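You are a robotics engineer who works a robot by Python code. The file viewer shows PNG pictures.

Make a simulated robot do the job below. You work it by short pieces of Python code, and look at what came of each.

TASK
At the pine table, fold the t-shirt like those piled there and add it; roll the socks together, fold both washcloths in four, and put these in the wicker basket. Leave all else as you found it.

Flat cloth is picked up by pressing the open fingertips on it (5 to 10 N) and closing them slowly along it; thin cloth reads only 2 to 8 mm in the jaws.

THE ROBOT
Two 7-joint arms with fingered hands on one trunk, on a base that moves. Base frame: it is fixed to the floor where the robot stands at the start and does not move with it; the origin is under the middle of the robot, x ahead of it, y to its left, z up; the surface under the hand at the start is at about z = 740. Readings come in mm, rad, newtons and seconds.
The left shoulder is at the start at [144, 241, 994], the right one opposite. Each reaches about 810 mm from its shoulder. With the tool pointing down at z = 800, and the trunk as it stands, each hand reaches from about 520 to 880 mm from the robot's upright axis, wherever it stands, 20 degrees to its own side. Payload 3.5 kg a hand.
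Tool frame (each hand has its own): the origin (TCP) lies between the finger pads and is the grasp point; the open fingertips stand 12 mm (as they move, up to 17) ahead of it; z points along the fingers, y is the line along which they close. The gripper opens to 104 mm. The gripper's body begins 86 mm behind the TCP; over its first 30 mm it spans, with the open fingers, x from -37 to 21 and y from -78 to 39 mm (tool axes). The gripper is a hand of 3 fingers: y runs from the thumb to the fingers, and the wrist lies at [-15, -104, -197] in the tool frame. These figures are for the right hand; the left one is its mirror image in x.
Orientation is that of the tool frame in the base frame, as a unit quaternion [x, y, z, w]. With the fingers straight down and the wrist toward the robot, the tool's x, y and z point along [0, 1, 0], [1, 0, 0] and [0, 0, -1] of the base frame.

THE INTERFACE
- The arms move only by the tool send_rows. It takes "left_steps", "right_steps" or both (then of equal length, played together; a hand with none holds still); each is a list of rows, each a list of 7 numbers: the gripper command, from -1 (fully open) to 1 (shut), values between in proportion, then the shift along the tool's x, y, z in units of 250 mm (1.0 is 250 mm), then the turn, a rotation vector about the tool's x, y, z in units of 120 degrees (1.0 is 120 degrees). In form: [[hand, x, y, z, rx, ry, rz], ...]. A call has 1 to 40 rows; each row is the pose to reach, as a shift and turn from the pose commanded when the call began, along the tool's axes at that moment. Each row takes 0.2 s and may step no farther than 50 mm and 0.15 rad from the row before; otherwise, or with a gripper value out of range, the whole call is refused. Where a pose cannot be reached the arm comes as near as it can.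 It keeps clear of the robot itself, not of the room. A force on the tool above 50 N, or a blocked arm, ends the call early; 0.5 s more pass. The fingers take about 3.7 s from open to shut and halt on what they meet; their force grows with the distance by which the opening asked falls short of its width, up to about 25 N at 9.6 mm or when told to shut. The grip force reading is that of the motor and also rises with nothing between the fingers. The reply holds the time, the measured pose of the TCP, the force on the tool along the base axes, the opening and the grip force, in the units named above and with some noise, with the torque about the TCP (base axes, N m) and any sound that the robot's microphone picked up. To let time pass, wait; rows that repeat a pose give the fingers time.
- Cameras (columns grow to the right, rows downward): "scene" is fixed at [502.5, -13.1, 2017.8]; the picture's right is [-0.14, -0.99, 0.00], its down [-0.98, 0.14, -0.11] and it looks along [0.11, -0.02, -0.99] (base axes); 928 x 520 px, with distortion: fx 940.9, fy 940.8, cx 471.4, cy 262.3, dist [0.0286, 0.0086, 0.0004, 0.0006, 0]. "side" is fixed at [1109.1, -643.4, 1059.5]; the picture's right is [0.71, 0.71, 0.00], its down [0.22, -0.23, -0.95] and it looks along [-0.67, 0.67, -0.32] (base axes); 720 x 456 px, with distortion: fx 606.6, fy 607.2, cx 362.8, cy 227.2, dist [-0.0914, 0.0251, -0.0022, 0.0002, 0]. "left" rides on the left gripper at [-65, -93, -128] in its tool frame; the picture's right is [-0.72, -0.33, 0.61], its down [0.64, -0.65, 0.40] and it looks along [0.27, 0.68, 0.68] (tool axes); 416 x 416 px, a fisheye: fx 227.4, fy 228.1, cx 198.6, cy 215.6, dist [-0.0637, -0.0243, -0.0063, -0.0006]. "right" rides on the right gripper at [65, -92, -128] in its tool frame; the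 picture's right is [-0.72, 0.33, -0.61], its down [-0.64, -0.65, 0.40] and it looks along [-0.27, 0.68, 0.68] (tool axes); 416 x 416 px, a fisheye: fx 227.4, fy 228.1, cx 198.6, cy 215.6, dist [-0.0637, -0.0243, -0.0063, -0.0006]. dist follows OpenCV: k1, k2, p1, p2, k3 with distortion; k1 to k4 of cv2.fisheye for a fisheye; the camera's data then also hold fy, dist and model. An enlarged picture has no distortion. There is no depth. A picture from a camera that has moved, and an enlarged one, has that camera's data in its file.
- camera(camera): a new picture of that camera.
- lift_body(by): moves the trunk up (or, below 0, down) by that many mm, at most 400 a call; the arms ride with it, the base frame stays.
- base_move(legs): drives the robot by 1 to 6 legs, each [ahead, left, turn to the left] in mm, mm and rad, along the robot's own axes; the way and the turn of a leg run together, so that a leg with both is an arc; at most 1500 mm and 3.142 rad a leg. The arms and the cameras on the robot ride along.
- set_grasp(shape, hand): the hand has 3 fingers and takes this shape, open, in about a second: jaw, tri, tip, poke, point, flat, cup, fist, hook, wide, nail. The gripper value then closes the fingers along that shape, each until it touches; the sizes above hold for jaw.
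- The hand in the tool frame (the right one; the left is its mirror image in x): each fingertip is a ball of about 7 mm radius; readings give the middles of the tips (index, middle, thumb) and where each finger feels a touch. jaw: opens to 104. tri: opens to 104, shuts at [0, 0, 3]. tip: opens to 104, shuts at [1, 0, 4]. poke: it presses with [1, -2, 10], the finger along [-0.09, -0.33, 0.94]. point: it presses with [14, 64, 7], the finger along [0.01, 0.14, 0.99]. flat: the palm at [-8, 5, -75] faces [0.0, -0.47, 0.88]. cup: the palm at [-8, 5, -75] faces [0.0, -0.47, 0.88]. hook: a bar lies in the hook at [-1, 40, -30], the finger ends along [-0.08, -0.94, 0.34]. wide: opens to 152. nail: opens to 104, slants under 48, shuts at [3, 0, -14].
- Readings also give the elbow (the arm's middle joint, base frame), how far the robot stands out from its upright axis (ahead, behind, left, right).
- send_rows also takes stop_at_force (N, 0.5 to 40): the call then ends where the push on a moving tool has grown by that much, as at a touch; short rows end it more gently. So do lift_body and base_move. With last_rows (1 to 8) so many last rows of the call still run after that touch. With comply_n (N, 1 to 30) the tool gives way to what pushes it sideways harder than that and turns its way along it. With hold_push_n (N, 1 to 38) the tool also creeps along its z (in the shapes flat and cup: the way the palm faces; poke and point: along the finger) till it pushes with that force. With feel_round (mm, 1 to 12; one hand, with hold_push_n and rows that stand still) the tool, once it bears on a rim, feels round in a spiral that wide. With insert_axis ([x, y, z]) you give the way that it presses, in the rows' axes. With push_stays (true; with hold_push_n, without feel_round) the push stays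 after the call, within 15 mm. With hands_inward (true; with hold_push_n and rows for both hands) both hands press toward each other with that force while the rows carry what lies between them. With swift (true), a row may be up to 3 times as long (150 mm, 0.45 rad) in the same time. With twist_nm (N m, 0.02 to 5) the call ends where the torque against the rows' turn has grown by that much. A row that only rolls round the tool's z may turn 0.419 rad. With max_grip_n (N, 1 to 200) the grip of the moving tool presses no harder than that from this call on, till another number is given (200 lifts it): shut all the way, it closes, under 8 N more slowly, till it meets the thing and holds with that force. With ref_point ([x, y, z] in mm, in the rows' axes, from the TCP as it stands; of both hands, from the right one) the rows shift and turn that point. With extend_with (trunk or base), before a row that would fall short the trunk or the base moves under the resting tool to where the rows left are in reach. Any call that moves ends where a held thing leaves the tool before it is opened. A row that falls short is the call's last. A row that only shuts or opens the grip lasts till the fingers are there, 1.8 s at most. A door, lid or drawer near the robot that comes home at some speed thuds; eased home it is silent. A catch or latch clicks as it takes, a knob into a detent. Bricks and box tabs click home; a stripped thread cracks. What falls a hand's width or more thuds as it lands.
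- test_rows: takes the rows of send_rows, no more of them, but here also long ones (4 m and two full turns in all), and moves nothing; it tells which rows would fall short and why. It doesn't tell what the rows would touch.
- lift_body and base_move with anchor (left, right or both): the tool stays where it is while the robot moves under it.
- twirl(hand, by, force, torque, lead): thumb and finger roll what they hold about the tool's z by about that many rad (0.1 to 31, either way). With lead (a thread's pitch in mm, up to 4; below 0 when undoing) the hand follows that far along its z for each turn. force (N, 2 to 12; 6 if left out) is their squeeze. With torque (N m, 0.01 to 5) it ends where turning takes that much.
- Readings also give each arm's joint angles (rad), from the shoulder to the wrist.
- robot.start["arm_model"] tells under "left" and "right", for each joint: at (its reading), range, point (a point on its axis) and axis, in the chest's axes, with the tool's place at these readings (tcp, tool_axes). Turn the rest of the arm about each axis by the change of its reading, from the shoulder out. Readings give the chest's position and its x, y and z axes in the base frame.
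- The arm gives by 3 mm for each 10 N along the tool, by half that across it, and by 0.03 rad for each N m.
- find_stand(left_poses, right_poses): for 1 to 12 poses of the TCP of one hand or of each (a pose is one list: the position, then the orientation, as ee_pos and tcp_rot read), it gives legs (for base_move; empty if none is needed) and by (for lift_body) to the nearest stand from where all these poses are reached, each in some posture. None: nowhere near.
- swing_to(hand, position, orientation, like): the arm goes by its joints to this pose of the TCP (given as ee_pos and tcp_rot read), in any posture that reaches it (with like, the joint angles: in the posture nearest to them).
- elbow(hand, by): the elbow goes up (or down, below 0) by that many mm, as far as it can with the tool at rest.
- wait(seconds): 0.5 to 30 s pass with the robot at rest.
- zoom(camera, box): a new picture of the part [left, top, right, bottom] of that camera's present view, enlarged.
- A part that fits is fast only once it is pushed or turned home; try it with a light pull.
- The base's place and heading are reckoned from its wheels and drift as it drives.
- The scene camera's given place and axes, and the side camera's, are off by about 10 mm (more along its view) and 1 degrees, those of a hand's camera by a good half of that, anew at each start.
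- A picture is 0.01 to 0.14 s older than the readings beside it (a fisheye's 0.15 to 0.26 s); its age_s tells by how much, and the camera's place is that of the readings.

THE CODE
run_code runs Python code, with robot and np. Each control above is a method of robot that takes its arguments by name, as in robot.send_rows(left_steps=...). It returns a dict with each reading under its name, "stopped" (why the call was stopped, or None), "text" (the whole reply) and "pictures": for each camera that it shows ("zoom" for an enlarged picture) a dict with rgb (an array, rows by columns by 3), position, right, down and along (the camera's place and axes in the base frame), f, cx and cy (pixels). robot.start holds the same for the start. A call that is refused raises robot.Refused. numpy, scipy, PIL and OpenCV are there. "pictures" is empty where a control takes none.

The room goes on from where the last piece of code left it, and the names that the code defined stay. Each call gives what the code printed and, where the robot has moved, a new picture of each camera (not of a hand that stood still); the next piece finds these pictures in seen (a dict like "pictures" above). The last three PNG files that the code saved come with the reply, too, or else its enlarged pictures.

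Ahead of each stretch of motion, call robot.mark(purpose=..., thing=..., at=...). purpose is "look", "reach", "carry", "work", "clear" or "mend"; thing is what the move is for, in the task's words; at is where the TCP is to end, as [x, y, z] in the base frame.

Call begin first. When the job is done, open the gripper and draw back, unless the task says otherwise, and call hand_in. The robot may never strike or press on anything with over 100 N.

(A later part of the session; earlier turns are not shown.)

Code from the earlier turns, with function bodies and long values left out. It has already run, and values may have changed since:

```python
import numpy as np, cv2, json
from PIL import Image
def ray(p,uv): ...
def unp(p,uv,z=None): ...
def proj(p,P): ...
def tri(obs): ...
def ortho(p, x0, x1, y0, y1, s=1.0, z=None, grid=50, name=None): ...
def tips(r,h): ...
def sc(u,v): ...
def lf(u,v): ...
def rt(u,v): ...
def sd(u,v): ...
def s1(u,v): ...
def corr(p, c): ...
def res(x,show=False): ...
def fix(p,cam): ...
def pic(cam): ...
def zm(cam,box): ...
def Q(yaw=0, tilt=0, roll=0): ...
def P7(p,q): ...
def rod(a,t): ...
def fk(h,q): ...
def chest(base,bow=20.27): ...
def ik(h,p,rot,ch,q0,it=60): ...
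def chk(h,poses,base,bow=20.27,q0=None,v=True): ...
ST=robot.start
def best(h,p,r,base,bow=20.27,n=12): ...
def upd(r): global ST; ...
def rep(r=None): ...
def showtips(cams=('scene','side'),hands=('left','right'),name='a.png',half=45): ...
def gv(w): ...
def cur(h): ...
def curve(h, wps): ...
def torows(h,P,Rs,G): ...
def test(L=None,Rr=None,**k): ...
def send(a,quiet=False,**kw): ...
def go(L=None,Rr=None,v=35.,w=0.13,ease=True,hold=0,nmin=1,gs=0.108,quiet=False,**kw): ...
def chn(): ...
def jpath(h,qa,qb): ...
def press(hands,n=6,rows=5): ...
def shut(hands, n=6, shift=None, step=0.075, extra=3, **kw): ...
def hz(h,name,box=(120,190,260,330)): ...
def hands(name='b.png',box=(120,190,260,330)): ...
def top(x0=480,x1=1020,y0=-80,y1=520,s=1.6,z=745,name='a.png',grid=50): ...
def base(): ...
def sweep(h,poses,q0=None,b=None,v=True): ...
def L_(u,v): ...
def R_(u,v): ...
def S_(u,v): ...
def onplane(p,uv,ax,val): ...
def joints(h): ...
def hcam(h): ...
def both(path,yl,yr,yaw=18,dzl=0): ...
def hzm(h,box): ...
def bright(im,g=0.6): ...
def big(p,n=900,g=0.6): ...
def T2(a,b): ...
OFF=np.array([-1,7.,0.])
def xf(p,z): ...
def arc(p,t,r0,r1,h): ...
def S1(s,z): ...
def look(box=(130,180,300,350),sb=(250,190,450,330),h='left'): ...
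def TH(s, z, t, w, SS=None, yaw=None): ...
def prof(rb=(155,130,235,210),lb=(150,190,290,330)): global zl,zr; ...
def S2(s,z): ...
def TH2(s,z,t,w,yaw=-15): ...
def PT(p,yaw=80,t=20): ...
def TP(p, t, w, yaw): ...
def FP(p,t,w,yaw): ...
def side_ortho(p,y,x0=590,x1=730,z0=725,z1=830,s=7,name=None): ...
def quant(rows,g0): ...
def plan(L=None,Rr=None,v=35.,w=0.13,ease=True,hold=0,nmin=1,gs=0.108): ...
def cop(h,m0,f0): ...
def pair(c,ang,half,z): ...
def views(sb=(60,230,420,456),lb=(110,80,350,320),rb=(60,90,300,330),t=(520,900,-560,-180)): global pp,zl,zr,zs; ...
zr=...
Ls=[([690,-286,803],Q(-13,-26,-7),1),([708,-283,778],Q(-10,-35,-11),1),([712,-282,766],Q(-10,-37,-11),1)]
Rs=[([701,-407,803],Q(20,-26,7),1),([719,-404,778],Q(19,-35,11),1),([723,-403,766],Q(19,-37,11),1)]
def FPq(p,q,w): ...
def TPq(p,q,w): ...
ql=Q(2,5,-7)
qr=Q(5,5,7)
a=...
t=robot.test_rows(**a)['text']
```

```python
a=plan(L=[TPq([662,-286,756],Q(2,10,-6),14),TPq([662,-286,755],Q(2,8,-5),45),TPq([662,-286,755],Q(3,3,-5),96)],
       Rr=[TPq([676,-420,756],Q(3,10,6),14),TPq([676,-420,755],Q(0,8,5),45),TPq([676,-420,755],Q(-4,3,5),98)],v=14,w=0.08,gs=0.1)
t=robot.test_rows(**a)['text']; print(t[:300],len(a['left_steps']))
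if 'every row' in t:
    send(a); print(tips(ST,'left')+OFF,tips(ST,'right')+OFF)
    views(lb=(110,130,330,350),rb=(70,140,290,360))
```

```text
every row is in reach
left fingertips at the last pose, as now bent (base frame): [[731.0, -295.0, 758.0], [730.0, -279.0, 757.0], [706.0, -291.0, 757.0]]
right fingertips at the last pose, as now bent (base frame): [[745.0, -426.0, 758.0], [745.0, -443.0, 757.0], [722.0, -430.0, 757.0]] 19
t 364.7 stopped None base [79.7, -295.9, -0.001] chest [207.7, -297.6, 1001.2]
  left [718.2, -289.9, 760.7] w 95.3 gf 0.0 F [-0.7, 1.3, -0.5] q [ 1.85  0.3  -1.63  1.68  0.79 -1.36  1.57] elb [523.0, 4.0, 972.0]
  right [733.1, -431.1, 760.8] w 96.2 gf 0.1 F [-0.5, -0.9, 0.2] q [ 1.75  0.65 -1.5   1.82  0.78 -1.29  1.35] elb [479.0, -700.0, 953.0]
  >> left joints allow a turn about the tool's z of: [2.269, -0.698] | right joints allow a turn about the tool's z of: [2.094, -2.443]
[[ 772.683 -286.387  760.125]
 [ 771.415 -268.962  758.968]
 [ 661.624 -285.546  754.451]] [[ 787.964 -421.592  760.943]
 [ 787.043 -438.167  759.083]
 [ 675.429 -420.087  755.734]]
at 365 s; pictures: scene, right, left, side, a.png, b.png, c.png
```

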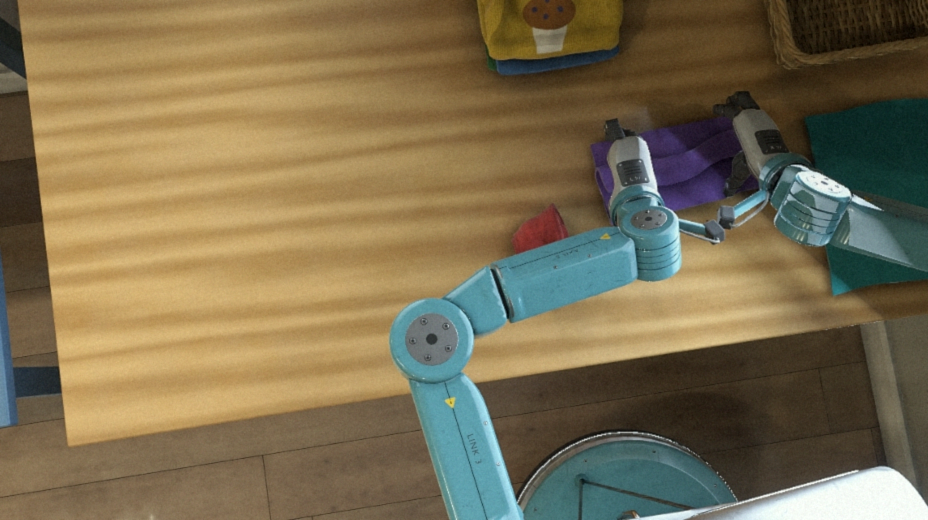

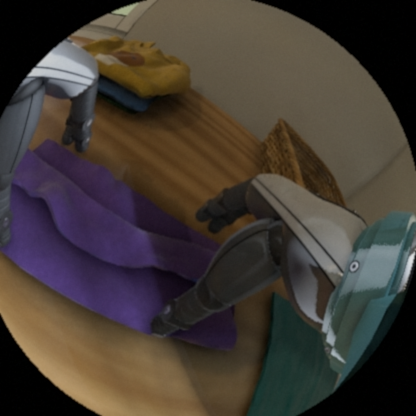

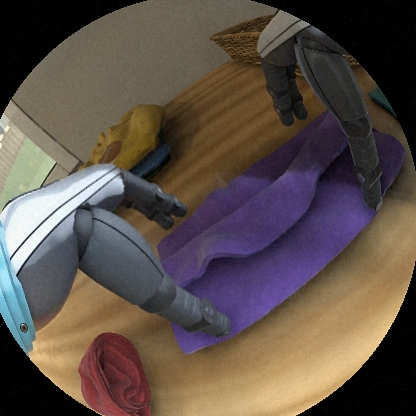

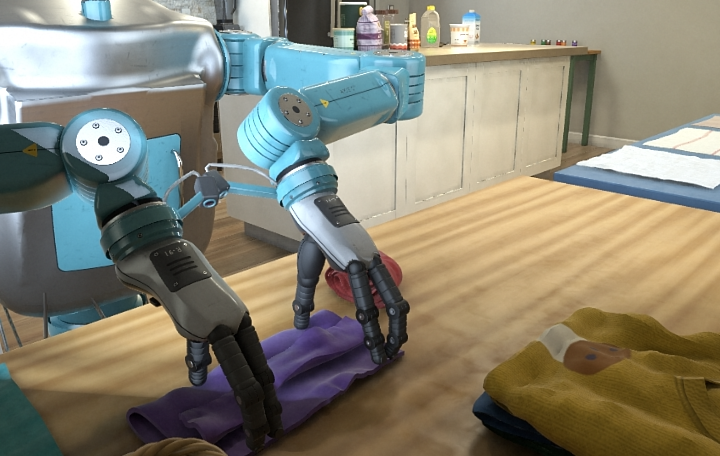

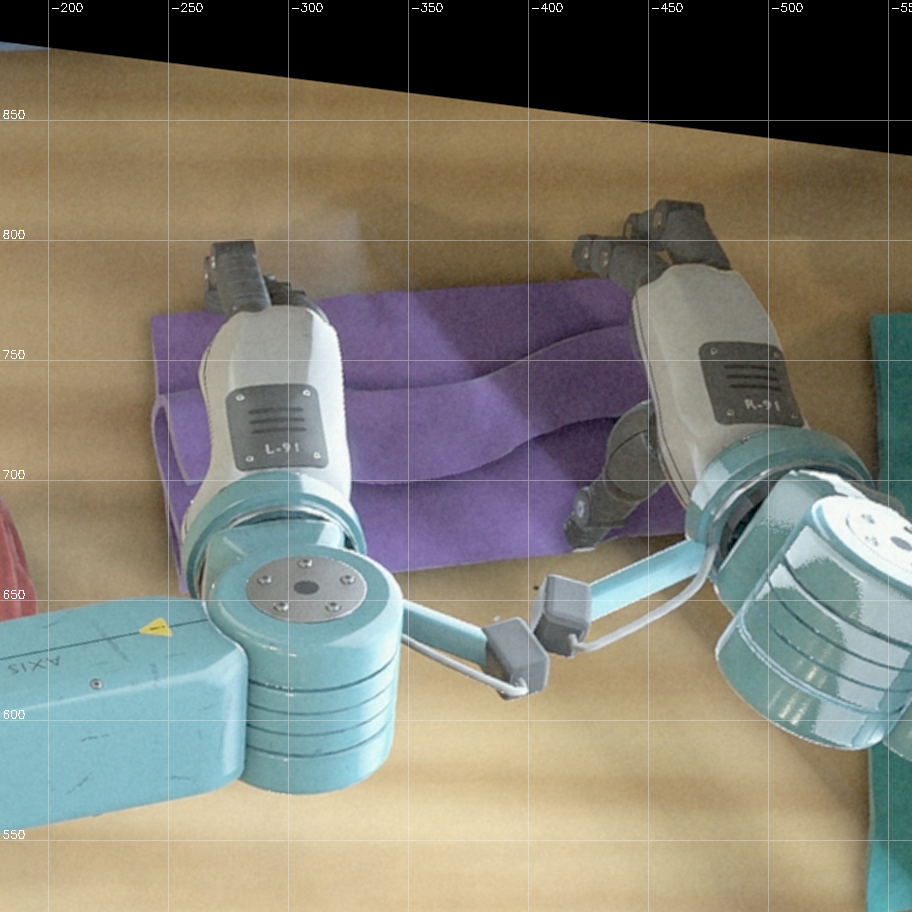

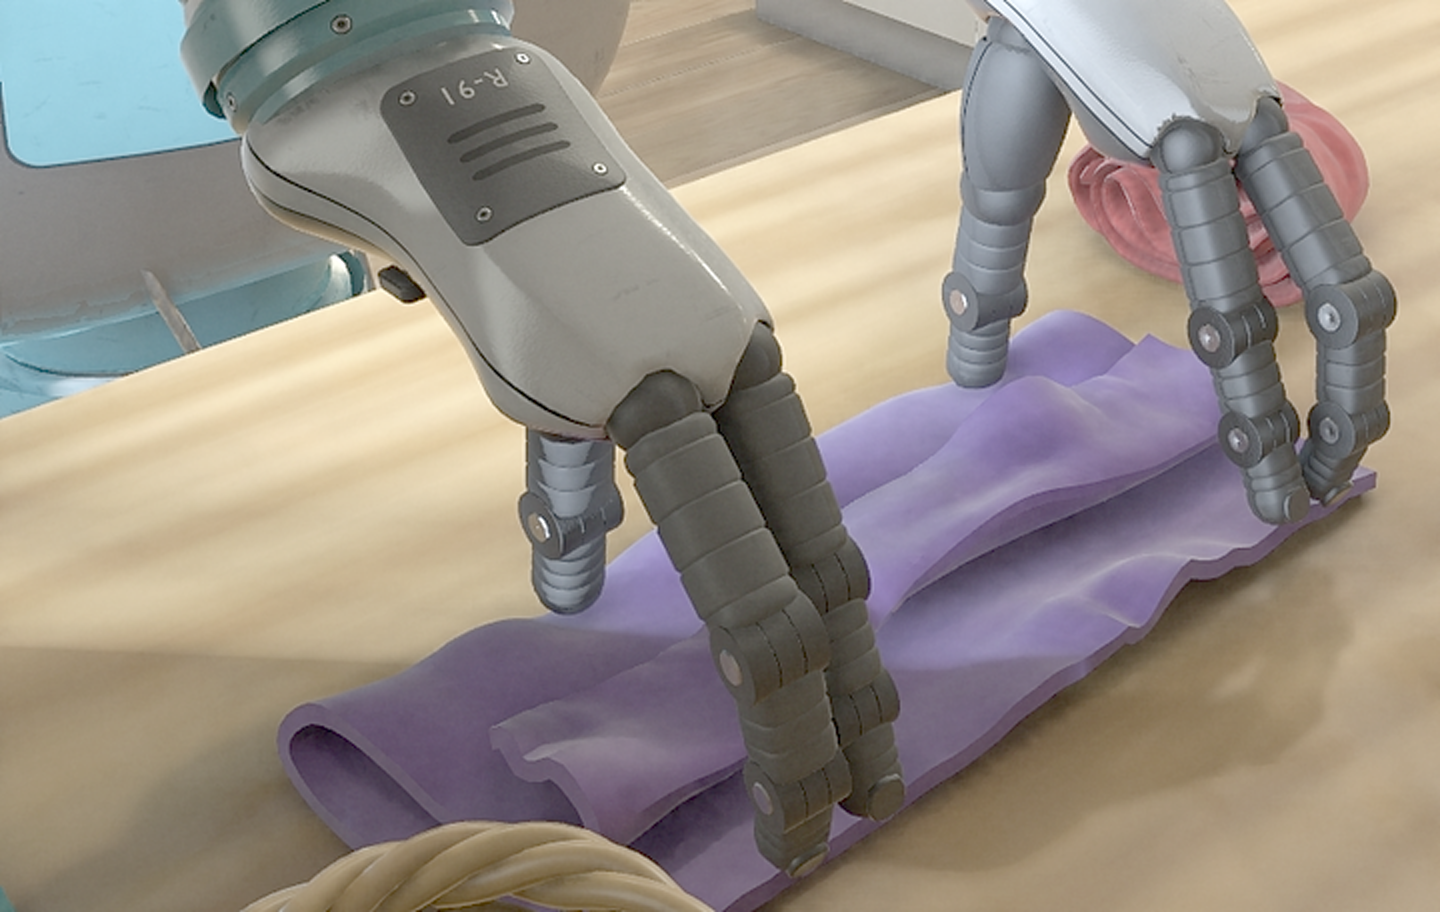

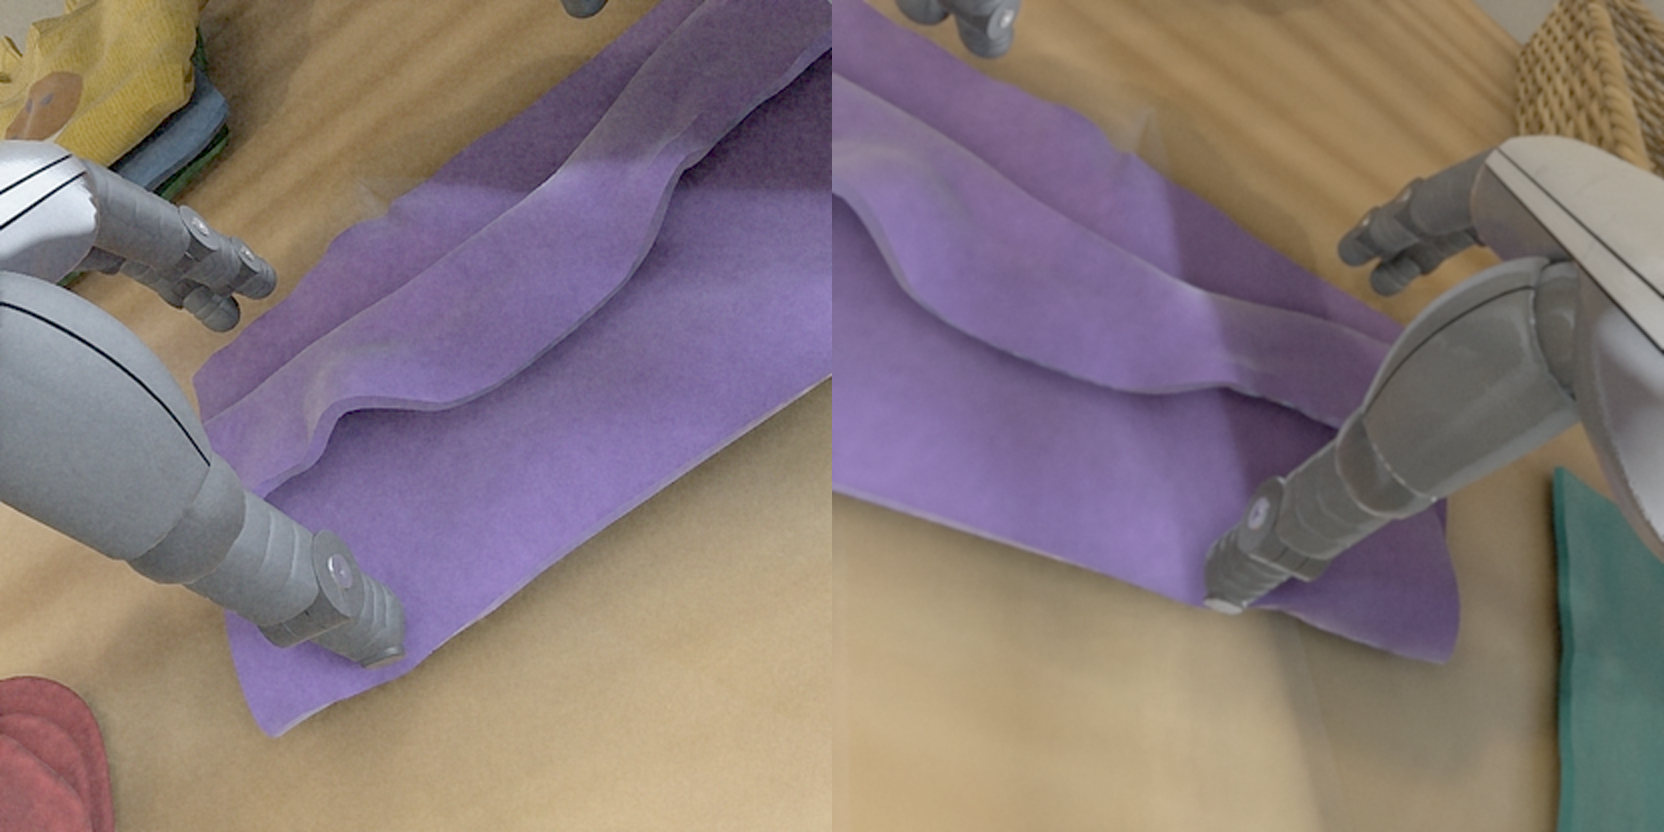

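```python
Ls=[FPq([762,-279,759],Q(0,0,-4),84),FPq([757,-280,751.5],Q(-2,-3,-3),78),FPq([757,-280,751.5],Q(-4,-5,-3),45),FPq([758,-280,752],Q(-6,-12,-4),12)]
Rs=[FPq([779,-429,759],Q(0,0,4),86),FPq([775,-428,751.5],Q(3,-3,3),80),FPq([775,-428,751.5],Q(6,-5,3),45),FPq([776,-428,752],Q(8,-12,4),12)]
a=plan(L=Ls,Rr=Rs,v=8,w=0.08,gs=0.1)
t=robot.test_rows(**a)['text']; print(t[:300],len(a['left_steps']))
if 'every row' in t:
    send(a,max_grip_n=8); print(tips(ST,'left')+OFF,tips(ST,'right')+OFF)
    views(lb=(110,130,330,350),rb=(70,140,290,360))
```

```text
every row is in reach
left fingertips at the last pose, as now bent (base frame): [[799.0, -297.0, 743.0], [800.0, -281.0, 742.0], [692.0, -279.0, 767.0]]
right fingertips at the last pose, as now bent (base frame): [[818.0, -424.0, 744.0], [820.0, -440.0, 742.0], [709.0, -446.0, 768.0]] 19
t 368.9 stopped None base [79.7, -295.9, -0.001] chest [207.6, -297.7, 1001.2]
  left [746.3, -285.0, 758.2] w 16.6 gf 8.7 F [-0.7, -0.7, 1.0] q [ 1.87  0.22 -1.56  1.28  1.18 -1.26  1.04] elb [527.0, -20.0, 977.0]
  right [764.6, -437.4, 758.5] w 18.1 gf 7.9 F [-0.5, 0.2, 0.8] q [ 1.8   0.52 -1.44  1.37  1.21 -1.24  0.76] elb [500.0, -663.0, 964.0]
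  >> left joints allow a turn about the tool's z of: [1.222, -1.047] | right joints allow a turn about the tool's z of: [1.396, -1.222]
[[ 755.163 -285.749  754.411]
 [ 757.496 -268.448  751.543]
 [ 735.187 -277.953  759.444]] [[ 774.708 -422.356  752.634]
 [ 779.495 -438.951  751.645]
 [ 748.249 -432.995  759.808]]
at 369 s; pictures: scene, right, left, side, a.png, b.png, c.png
```

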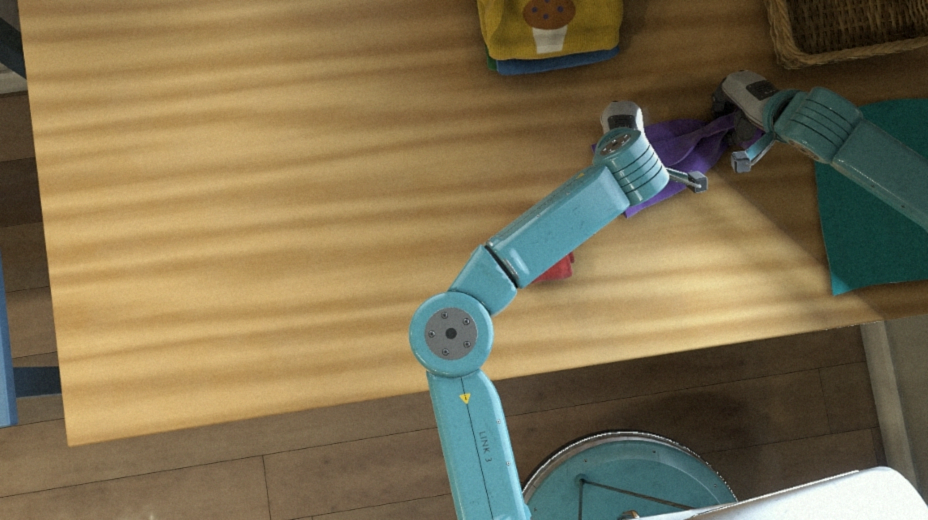

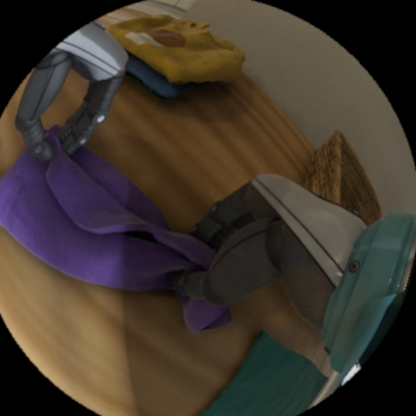

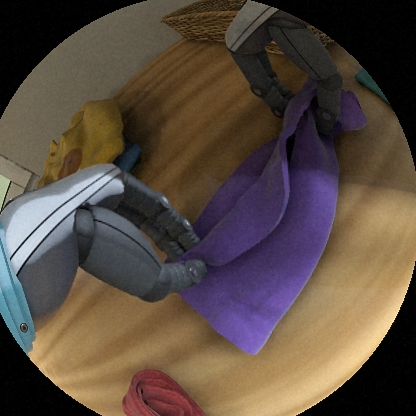

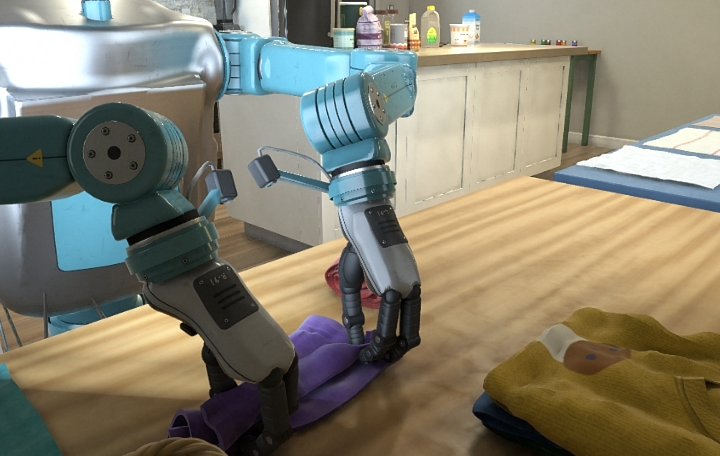

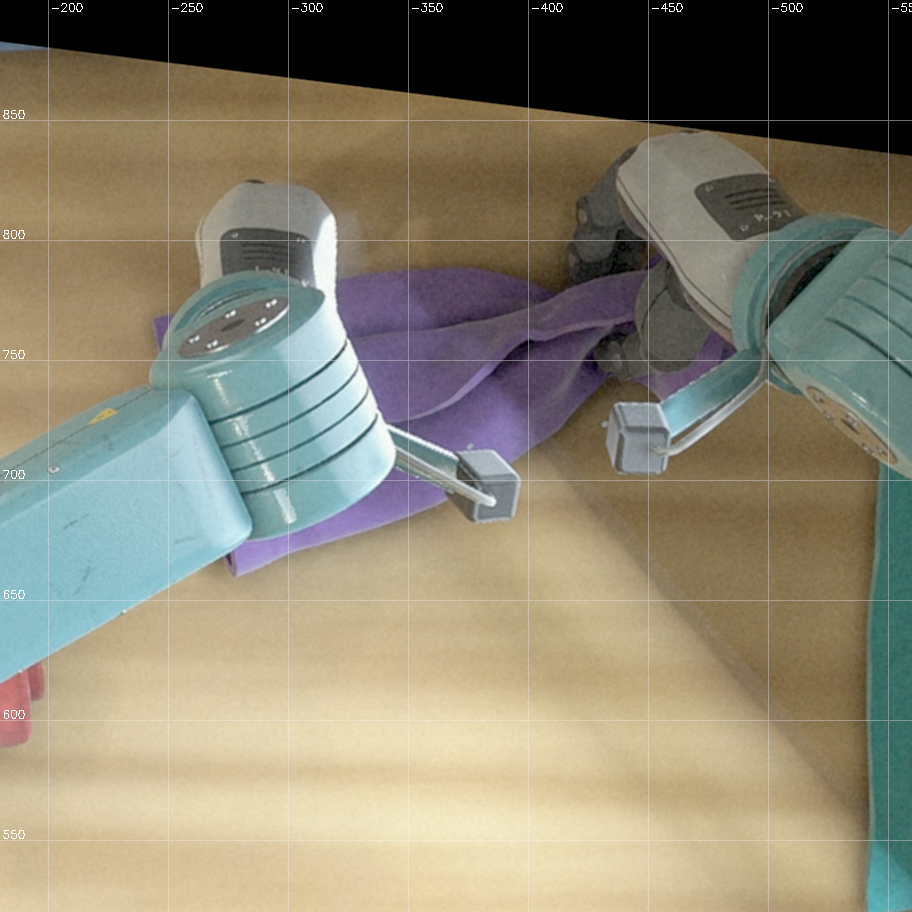

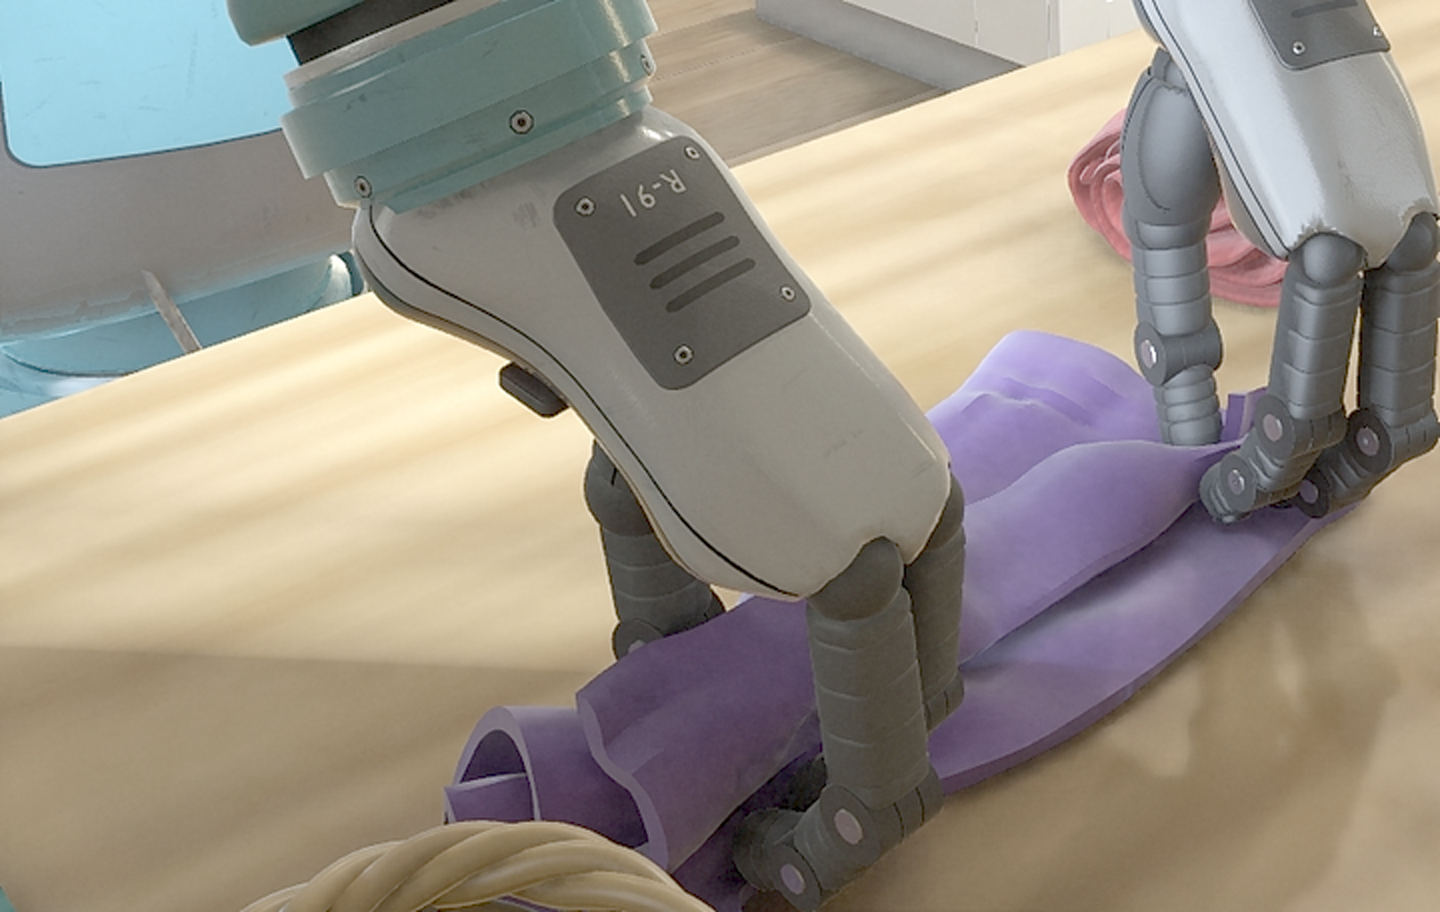

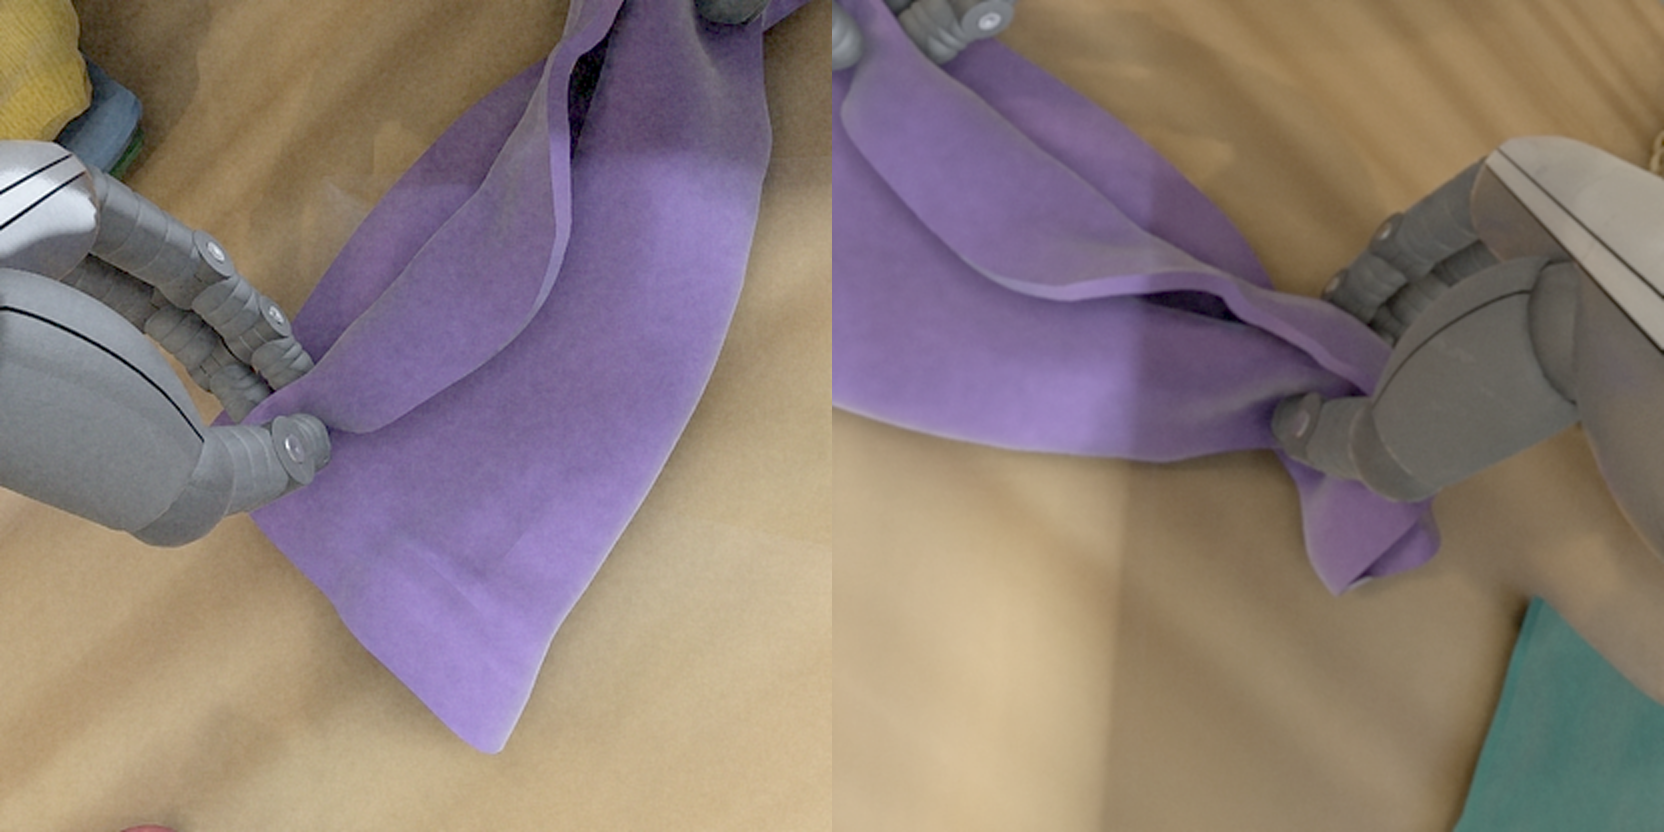

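```python
robot.mark(purpose='mend',thing='purple washcloth',at=[728,-432,757])
Rs=[FPq([776,-428,751.5],Q(7,-9,3),22),FPq([776,-428,751.5],Q(6,-3,2),48),FPq([776,-428,751.5],Q(5,-2,2),82)]
a=plan(Rr=Rs,v=8,w=0.08,gs=0.1)
send(a); print(tips(ST,'left')+OFF,tips(ST,'right')+OFF)
views(lb=(110,60,390,340),rb=(70,140,290,360))
```

```text
t 372.4 stopped None base [79.7, -295.9, -0.001] chest [207.5, -297.6, 1001.3]
  left [746.3, -284.8, 758.3] w 6.9 gf 0.2 F [-0.1, -1.2, 1.5] q [ 1.87  0.22 -1.56  1.28  1.18 -1.26  1.04] elb [527.0, -20.0, 977.0]
  right [729.6, -439.6, 756.9] w 75.0 gf 3.7 F [0.7, 0.2, 2.0] q [ 1.78  0.66 -1.51  1.75  0.94 -1.23  1.09] elb [479.0, -701.0, 961.0]
  >> right joints allow a turn about the tool's z of: [0.873, -1.92]
[[ 754.46  -285.212  752.47 ]
 [ 754.571 -268.403  751.049]
 [ 733.737 -277.523  757.914]] [[ 769.046 -423.044  752.222]
 [ 775.966 -439.372  751.686]
 [ 688.068 -436.269  755.006]]
at 372 s; pictures: scene, right, left, side, a.png, b.png, c.png
```

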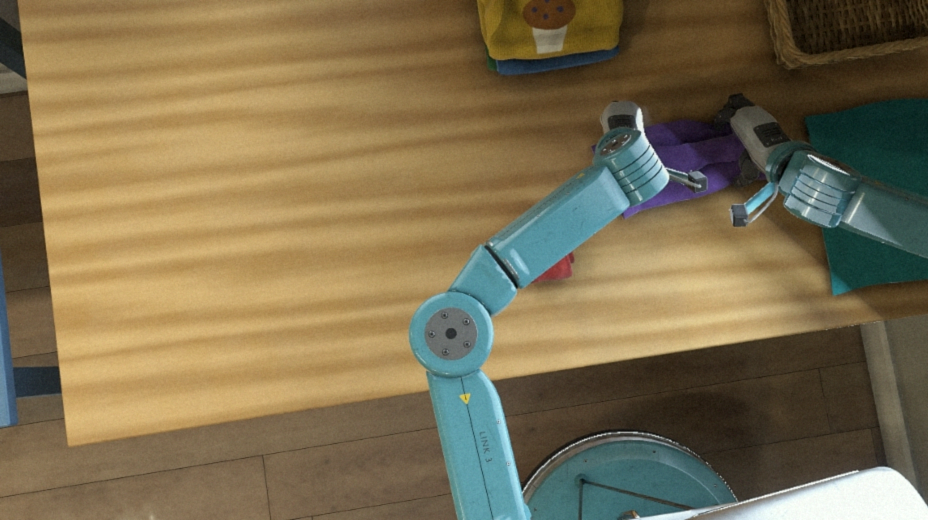

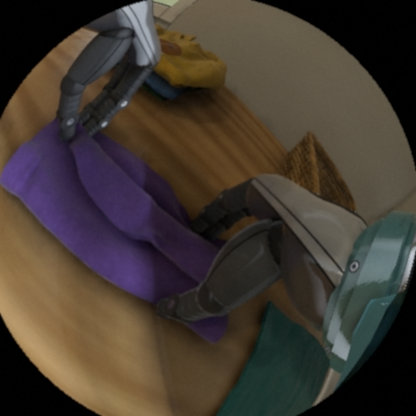

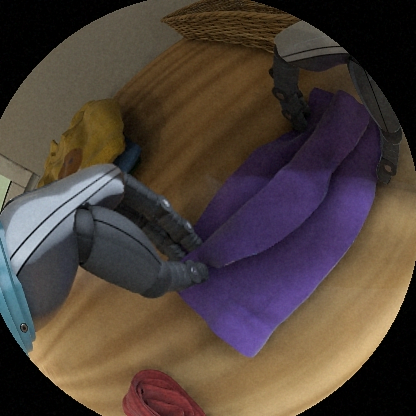

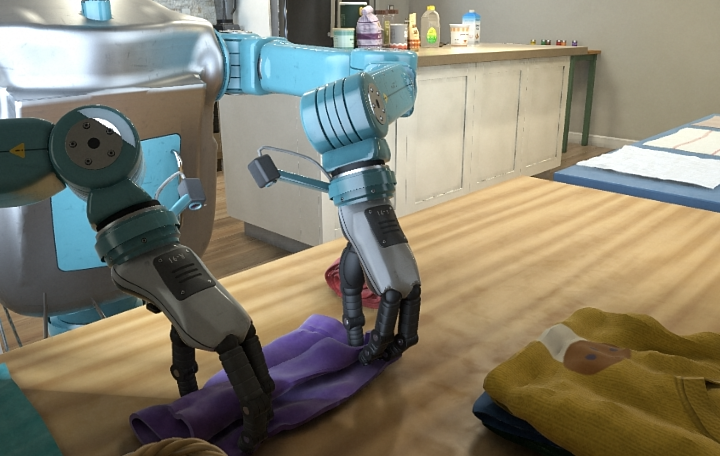

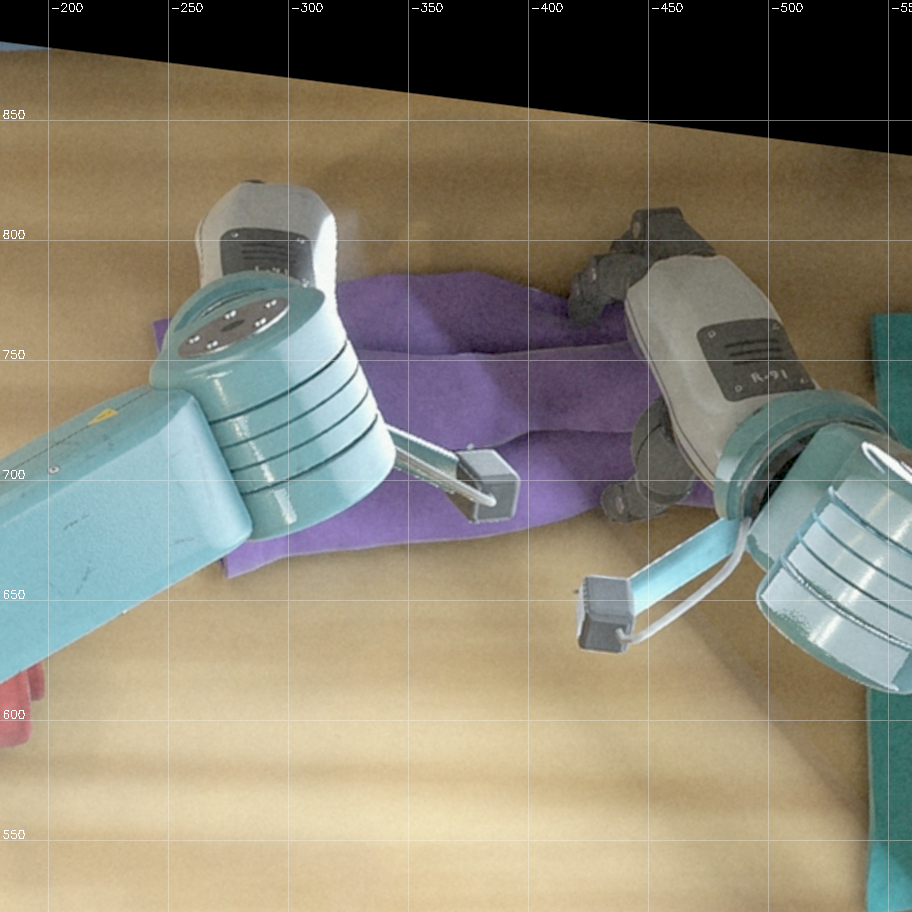

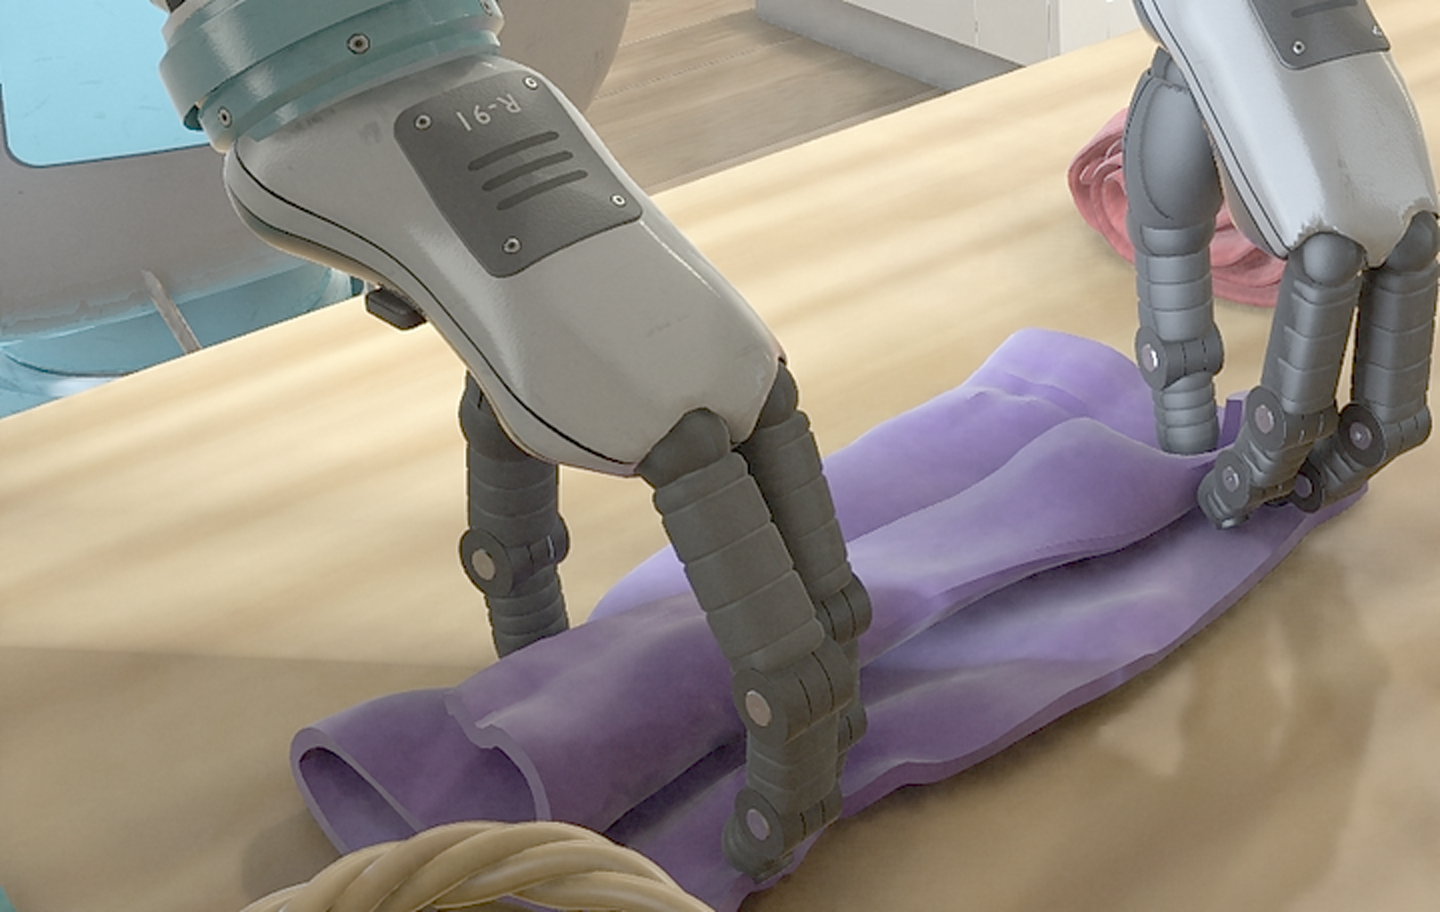

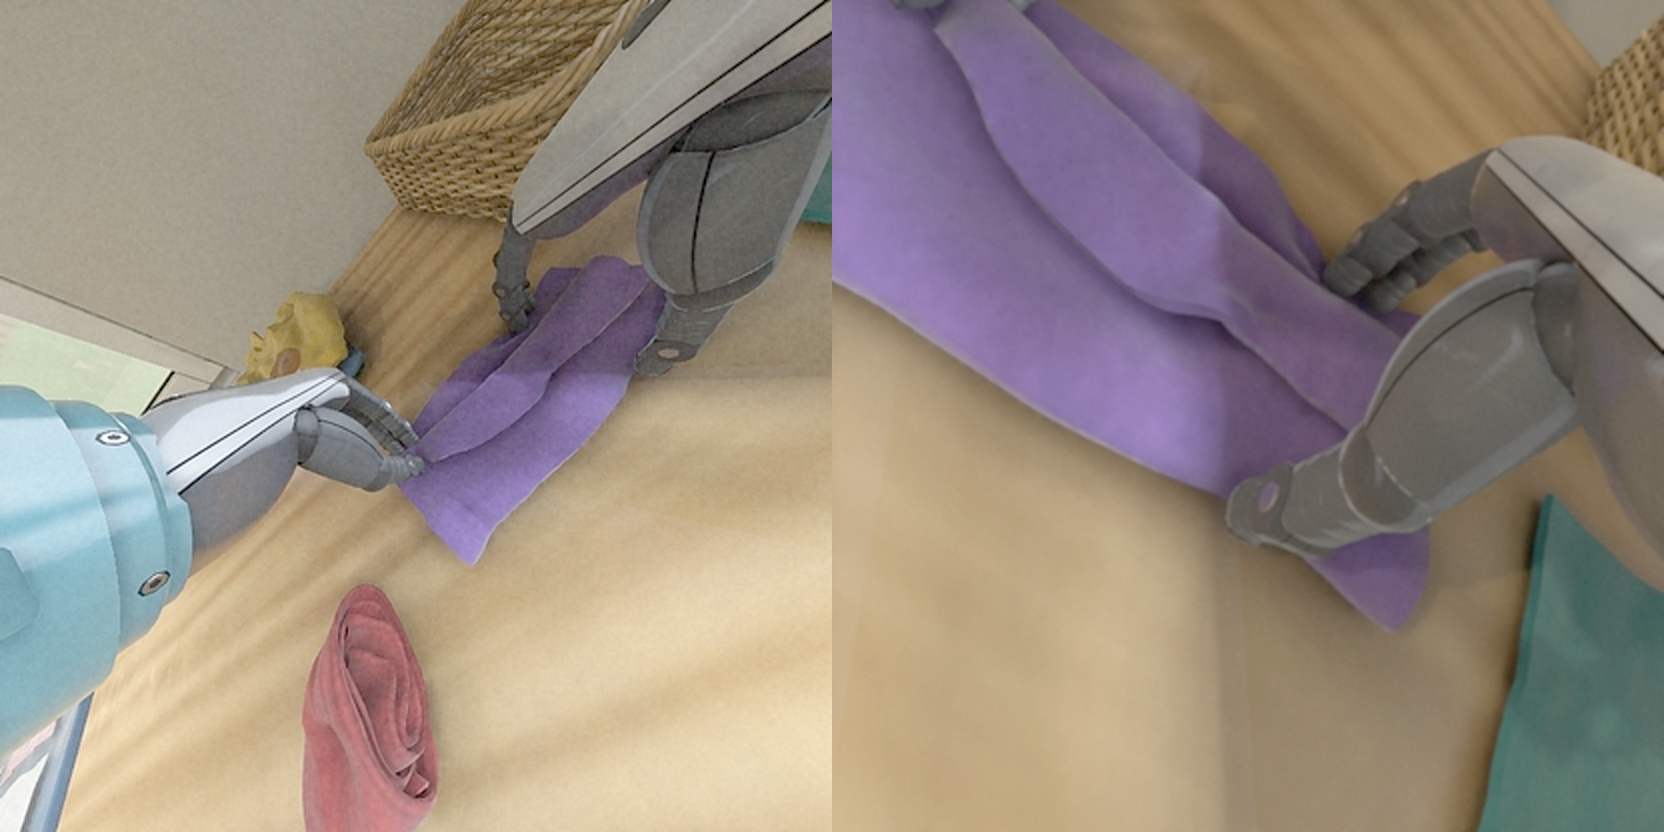

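```python
pp=zm('scene',[640,90,820,220]); ims=[]
for z in(762,772):
    for p in(pp,zr):
        ortho(p,660,800,-480,-340,4,z,20,'a.png'); ims.append(bright(np.array(Image.open('a.png')),0.6))
Image.fromarray(np.vstack([np.hstack(ims[:2]),np.hstack(ims[2:])])).save('a.png')
zs=zm('side',[110,350,270,450]); Image.fromarray(cv2.resize(bright(zs['rgb'],0.5),None,fx=2,fy=2,interpolation=cv2.INTER_CUBIC)).save('b.png')
```

```text
at 372 s; pictures: a.png, b.png
```

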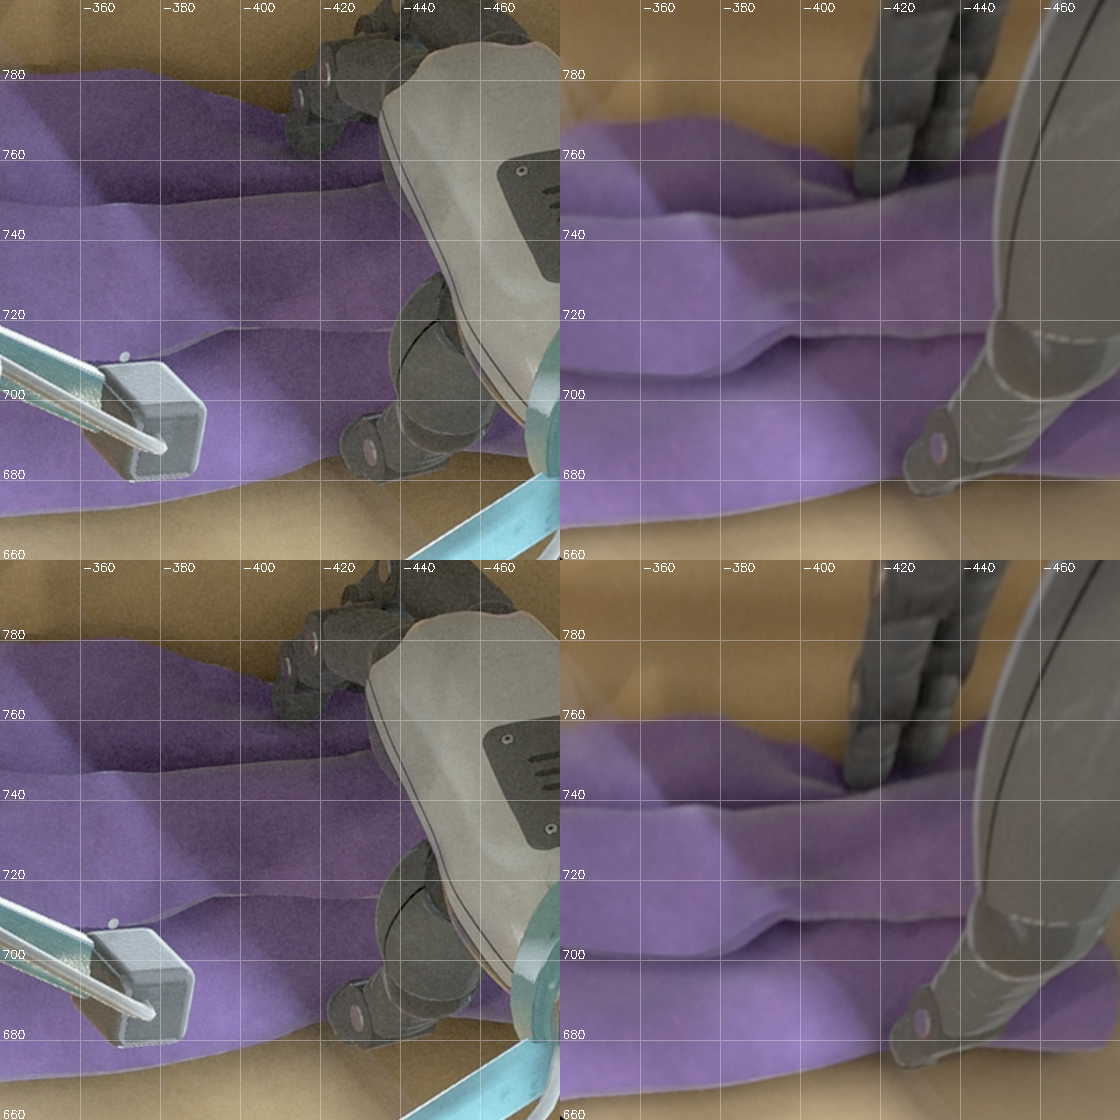

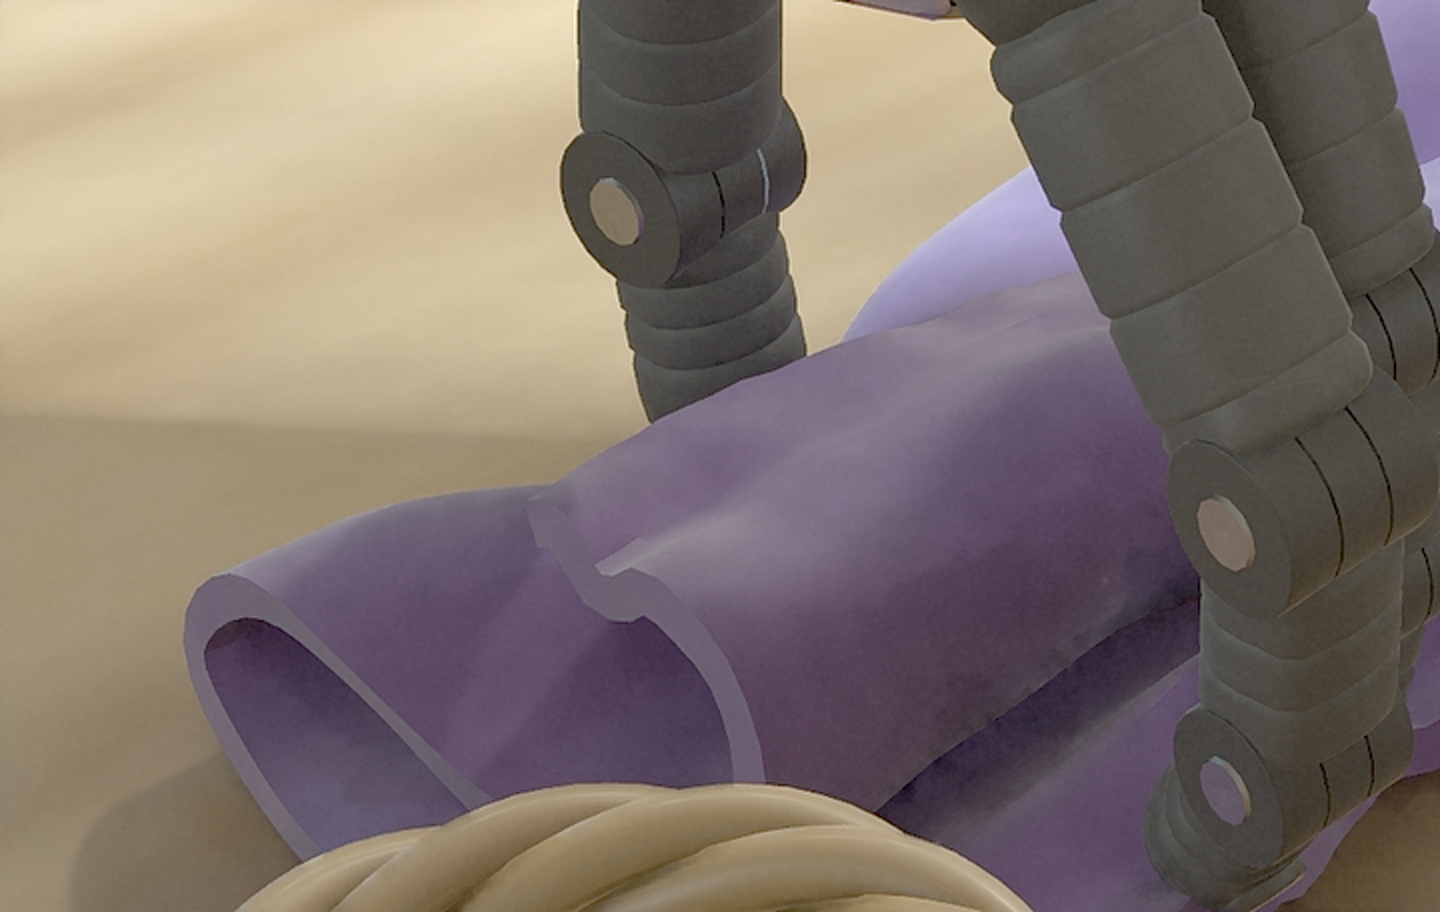

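```python
robot.mark(purpose='work',thing='purple washcloth',at=[757,-432,758])
def TF(th,fi,roll=0):
    th=np.array(th,float); fi=np.array(fi,float); d=fi-th; L=np.linalg.norm(d)
    yaw=np.degrees(np.arctan2(d[1],d[0])); t=np.degrees(np.arcsin((d[2]+0.6)/L))
    return TPq(th,Q(yaw,t,roll),L-15)
f=[775,-431,752]
a=plan(Rr=[TF([688,-436,769],f,2),TF([704,-436,769],f,2),TF([708,-436,761],f,2),TF([736,-435,759.5],f,2)],v=7,w=0.07,gs=0.08)
t=robot.test_rows(**a)['text']; print(t[:100],len(a['right_steps']))
if 'every row' in t:
    send(a); print(tips(ST,'left')+OFF,tips(ST,'right')+OFF)
    views(sb=(110,260,420,456),lb=(110,60,390,340),rb=(70,140,290,360))
```

```text
every row is in reach
right fingertips at the last pose, as now bent (base frame): [[796.0, -430.0,  16
t 376.2 stopped None base [79.7, -295.9, -0.001] chest [207.6, -297.6, 1001.3]
  left [746.3, -284.9, 758.3] w 6.9 gf 0.7 F [0.0, -0.9, 1.3] q [ 1.87  0.22 -1.56  1.28  1.18 -1.26  1.04] elb [527.0, -20.0, 977.0]
  right [756.3, -440.3, 758.9] w 19.7 gf 0.8 F [-0.9, 0.2, 0.2] q [ 1.8   0.55 -1.46  1.47  1.13 -1.25  0.87] elb [496.0, -673.0, 964.0]
  >> right joints allow a turn about the tool's z of: [1.571, -1.396]
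[[ 754.46  -285.312  752.47 ]
 [ 754.571 -268.503  751.049]
 [ 733.737 -277.623  757.914]] [[ 771.628 -425.458  751.264]
 [ 772.748 -442.456  751.572]
 [ 739.413 -435.04   758.585]]
at 376 s; pictures: scene, right, side, a.png, b.png, c.png
```

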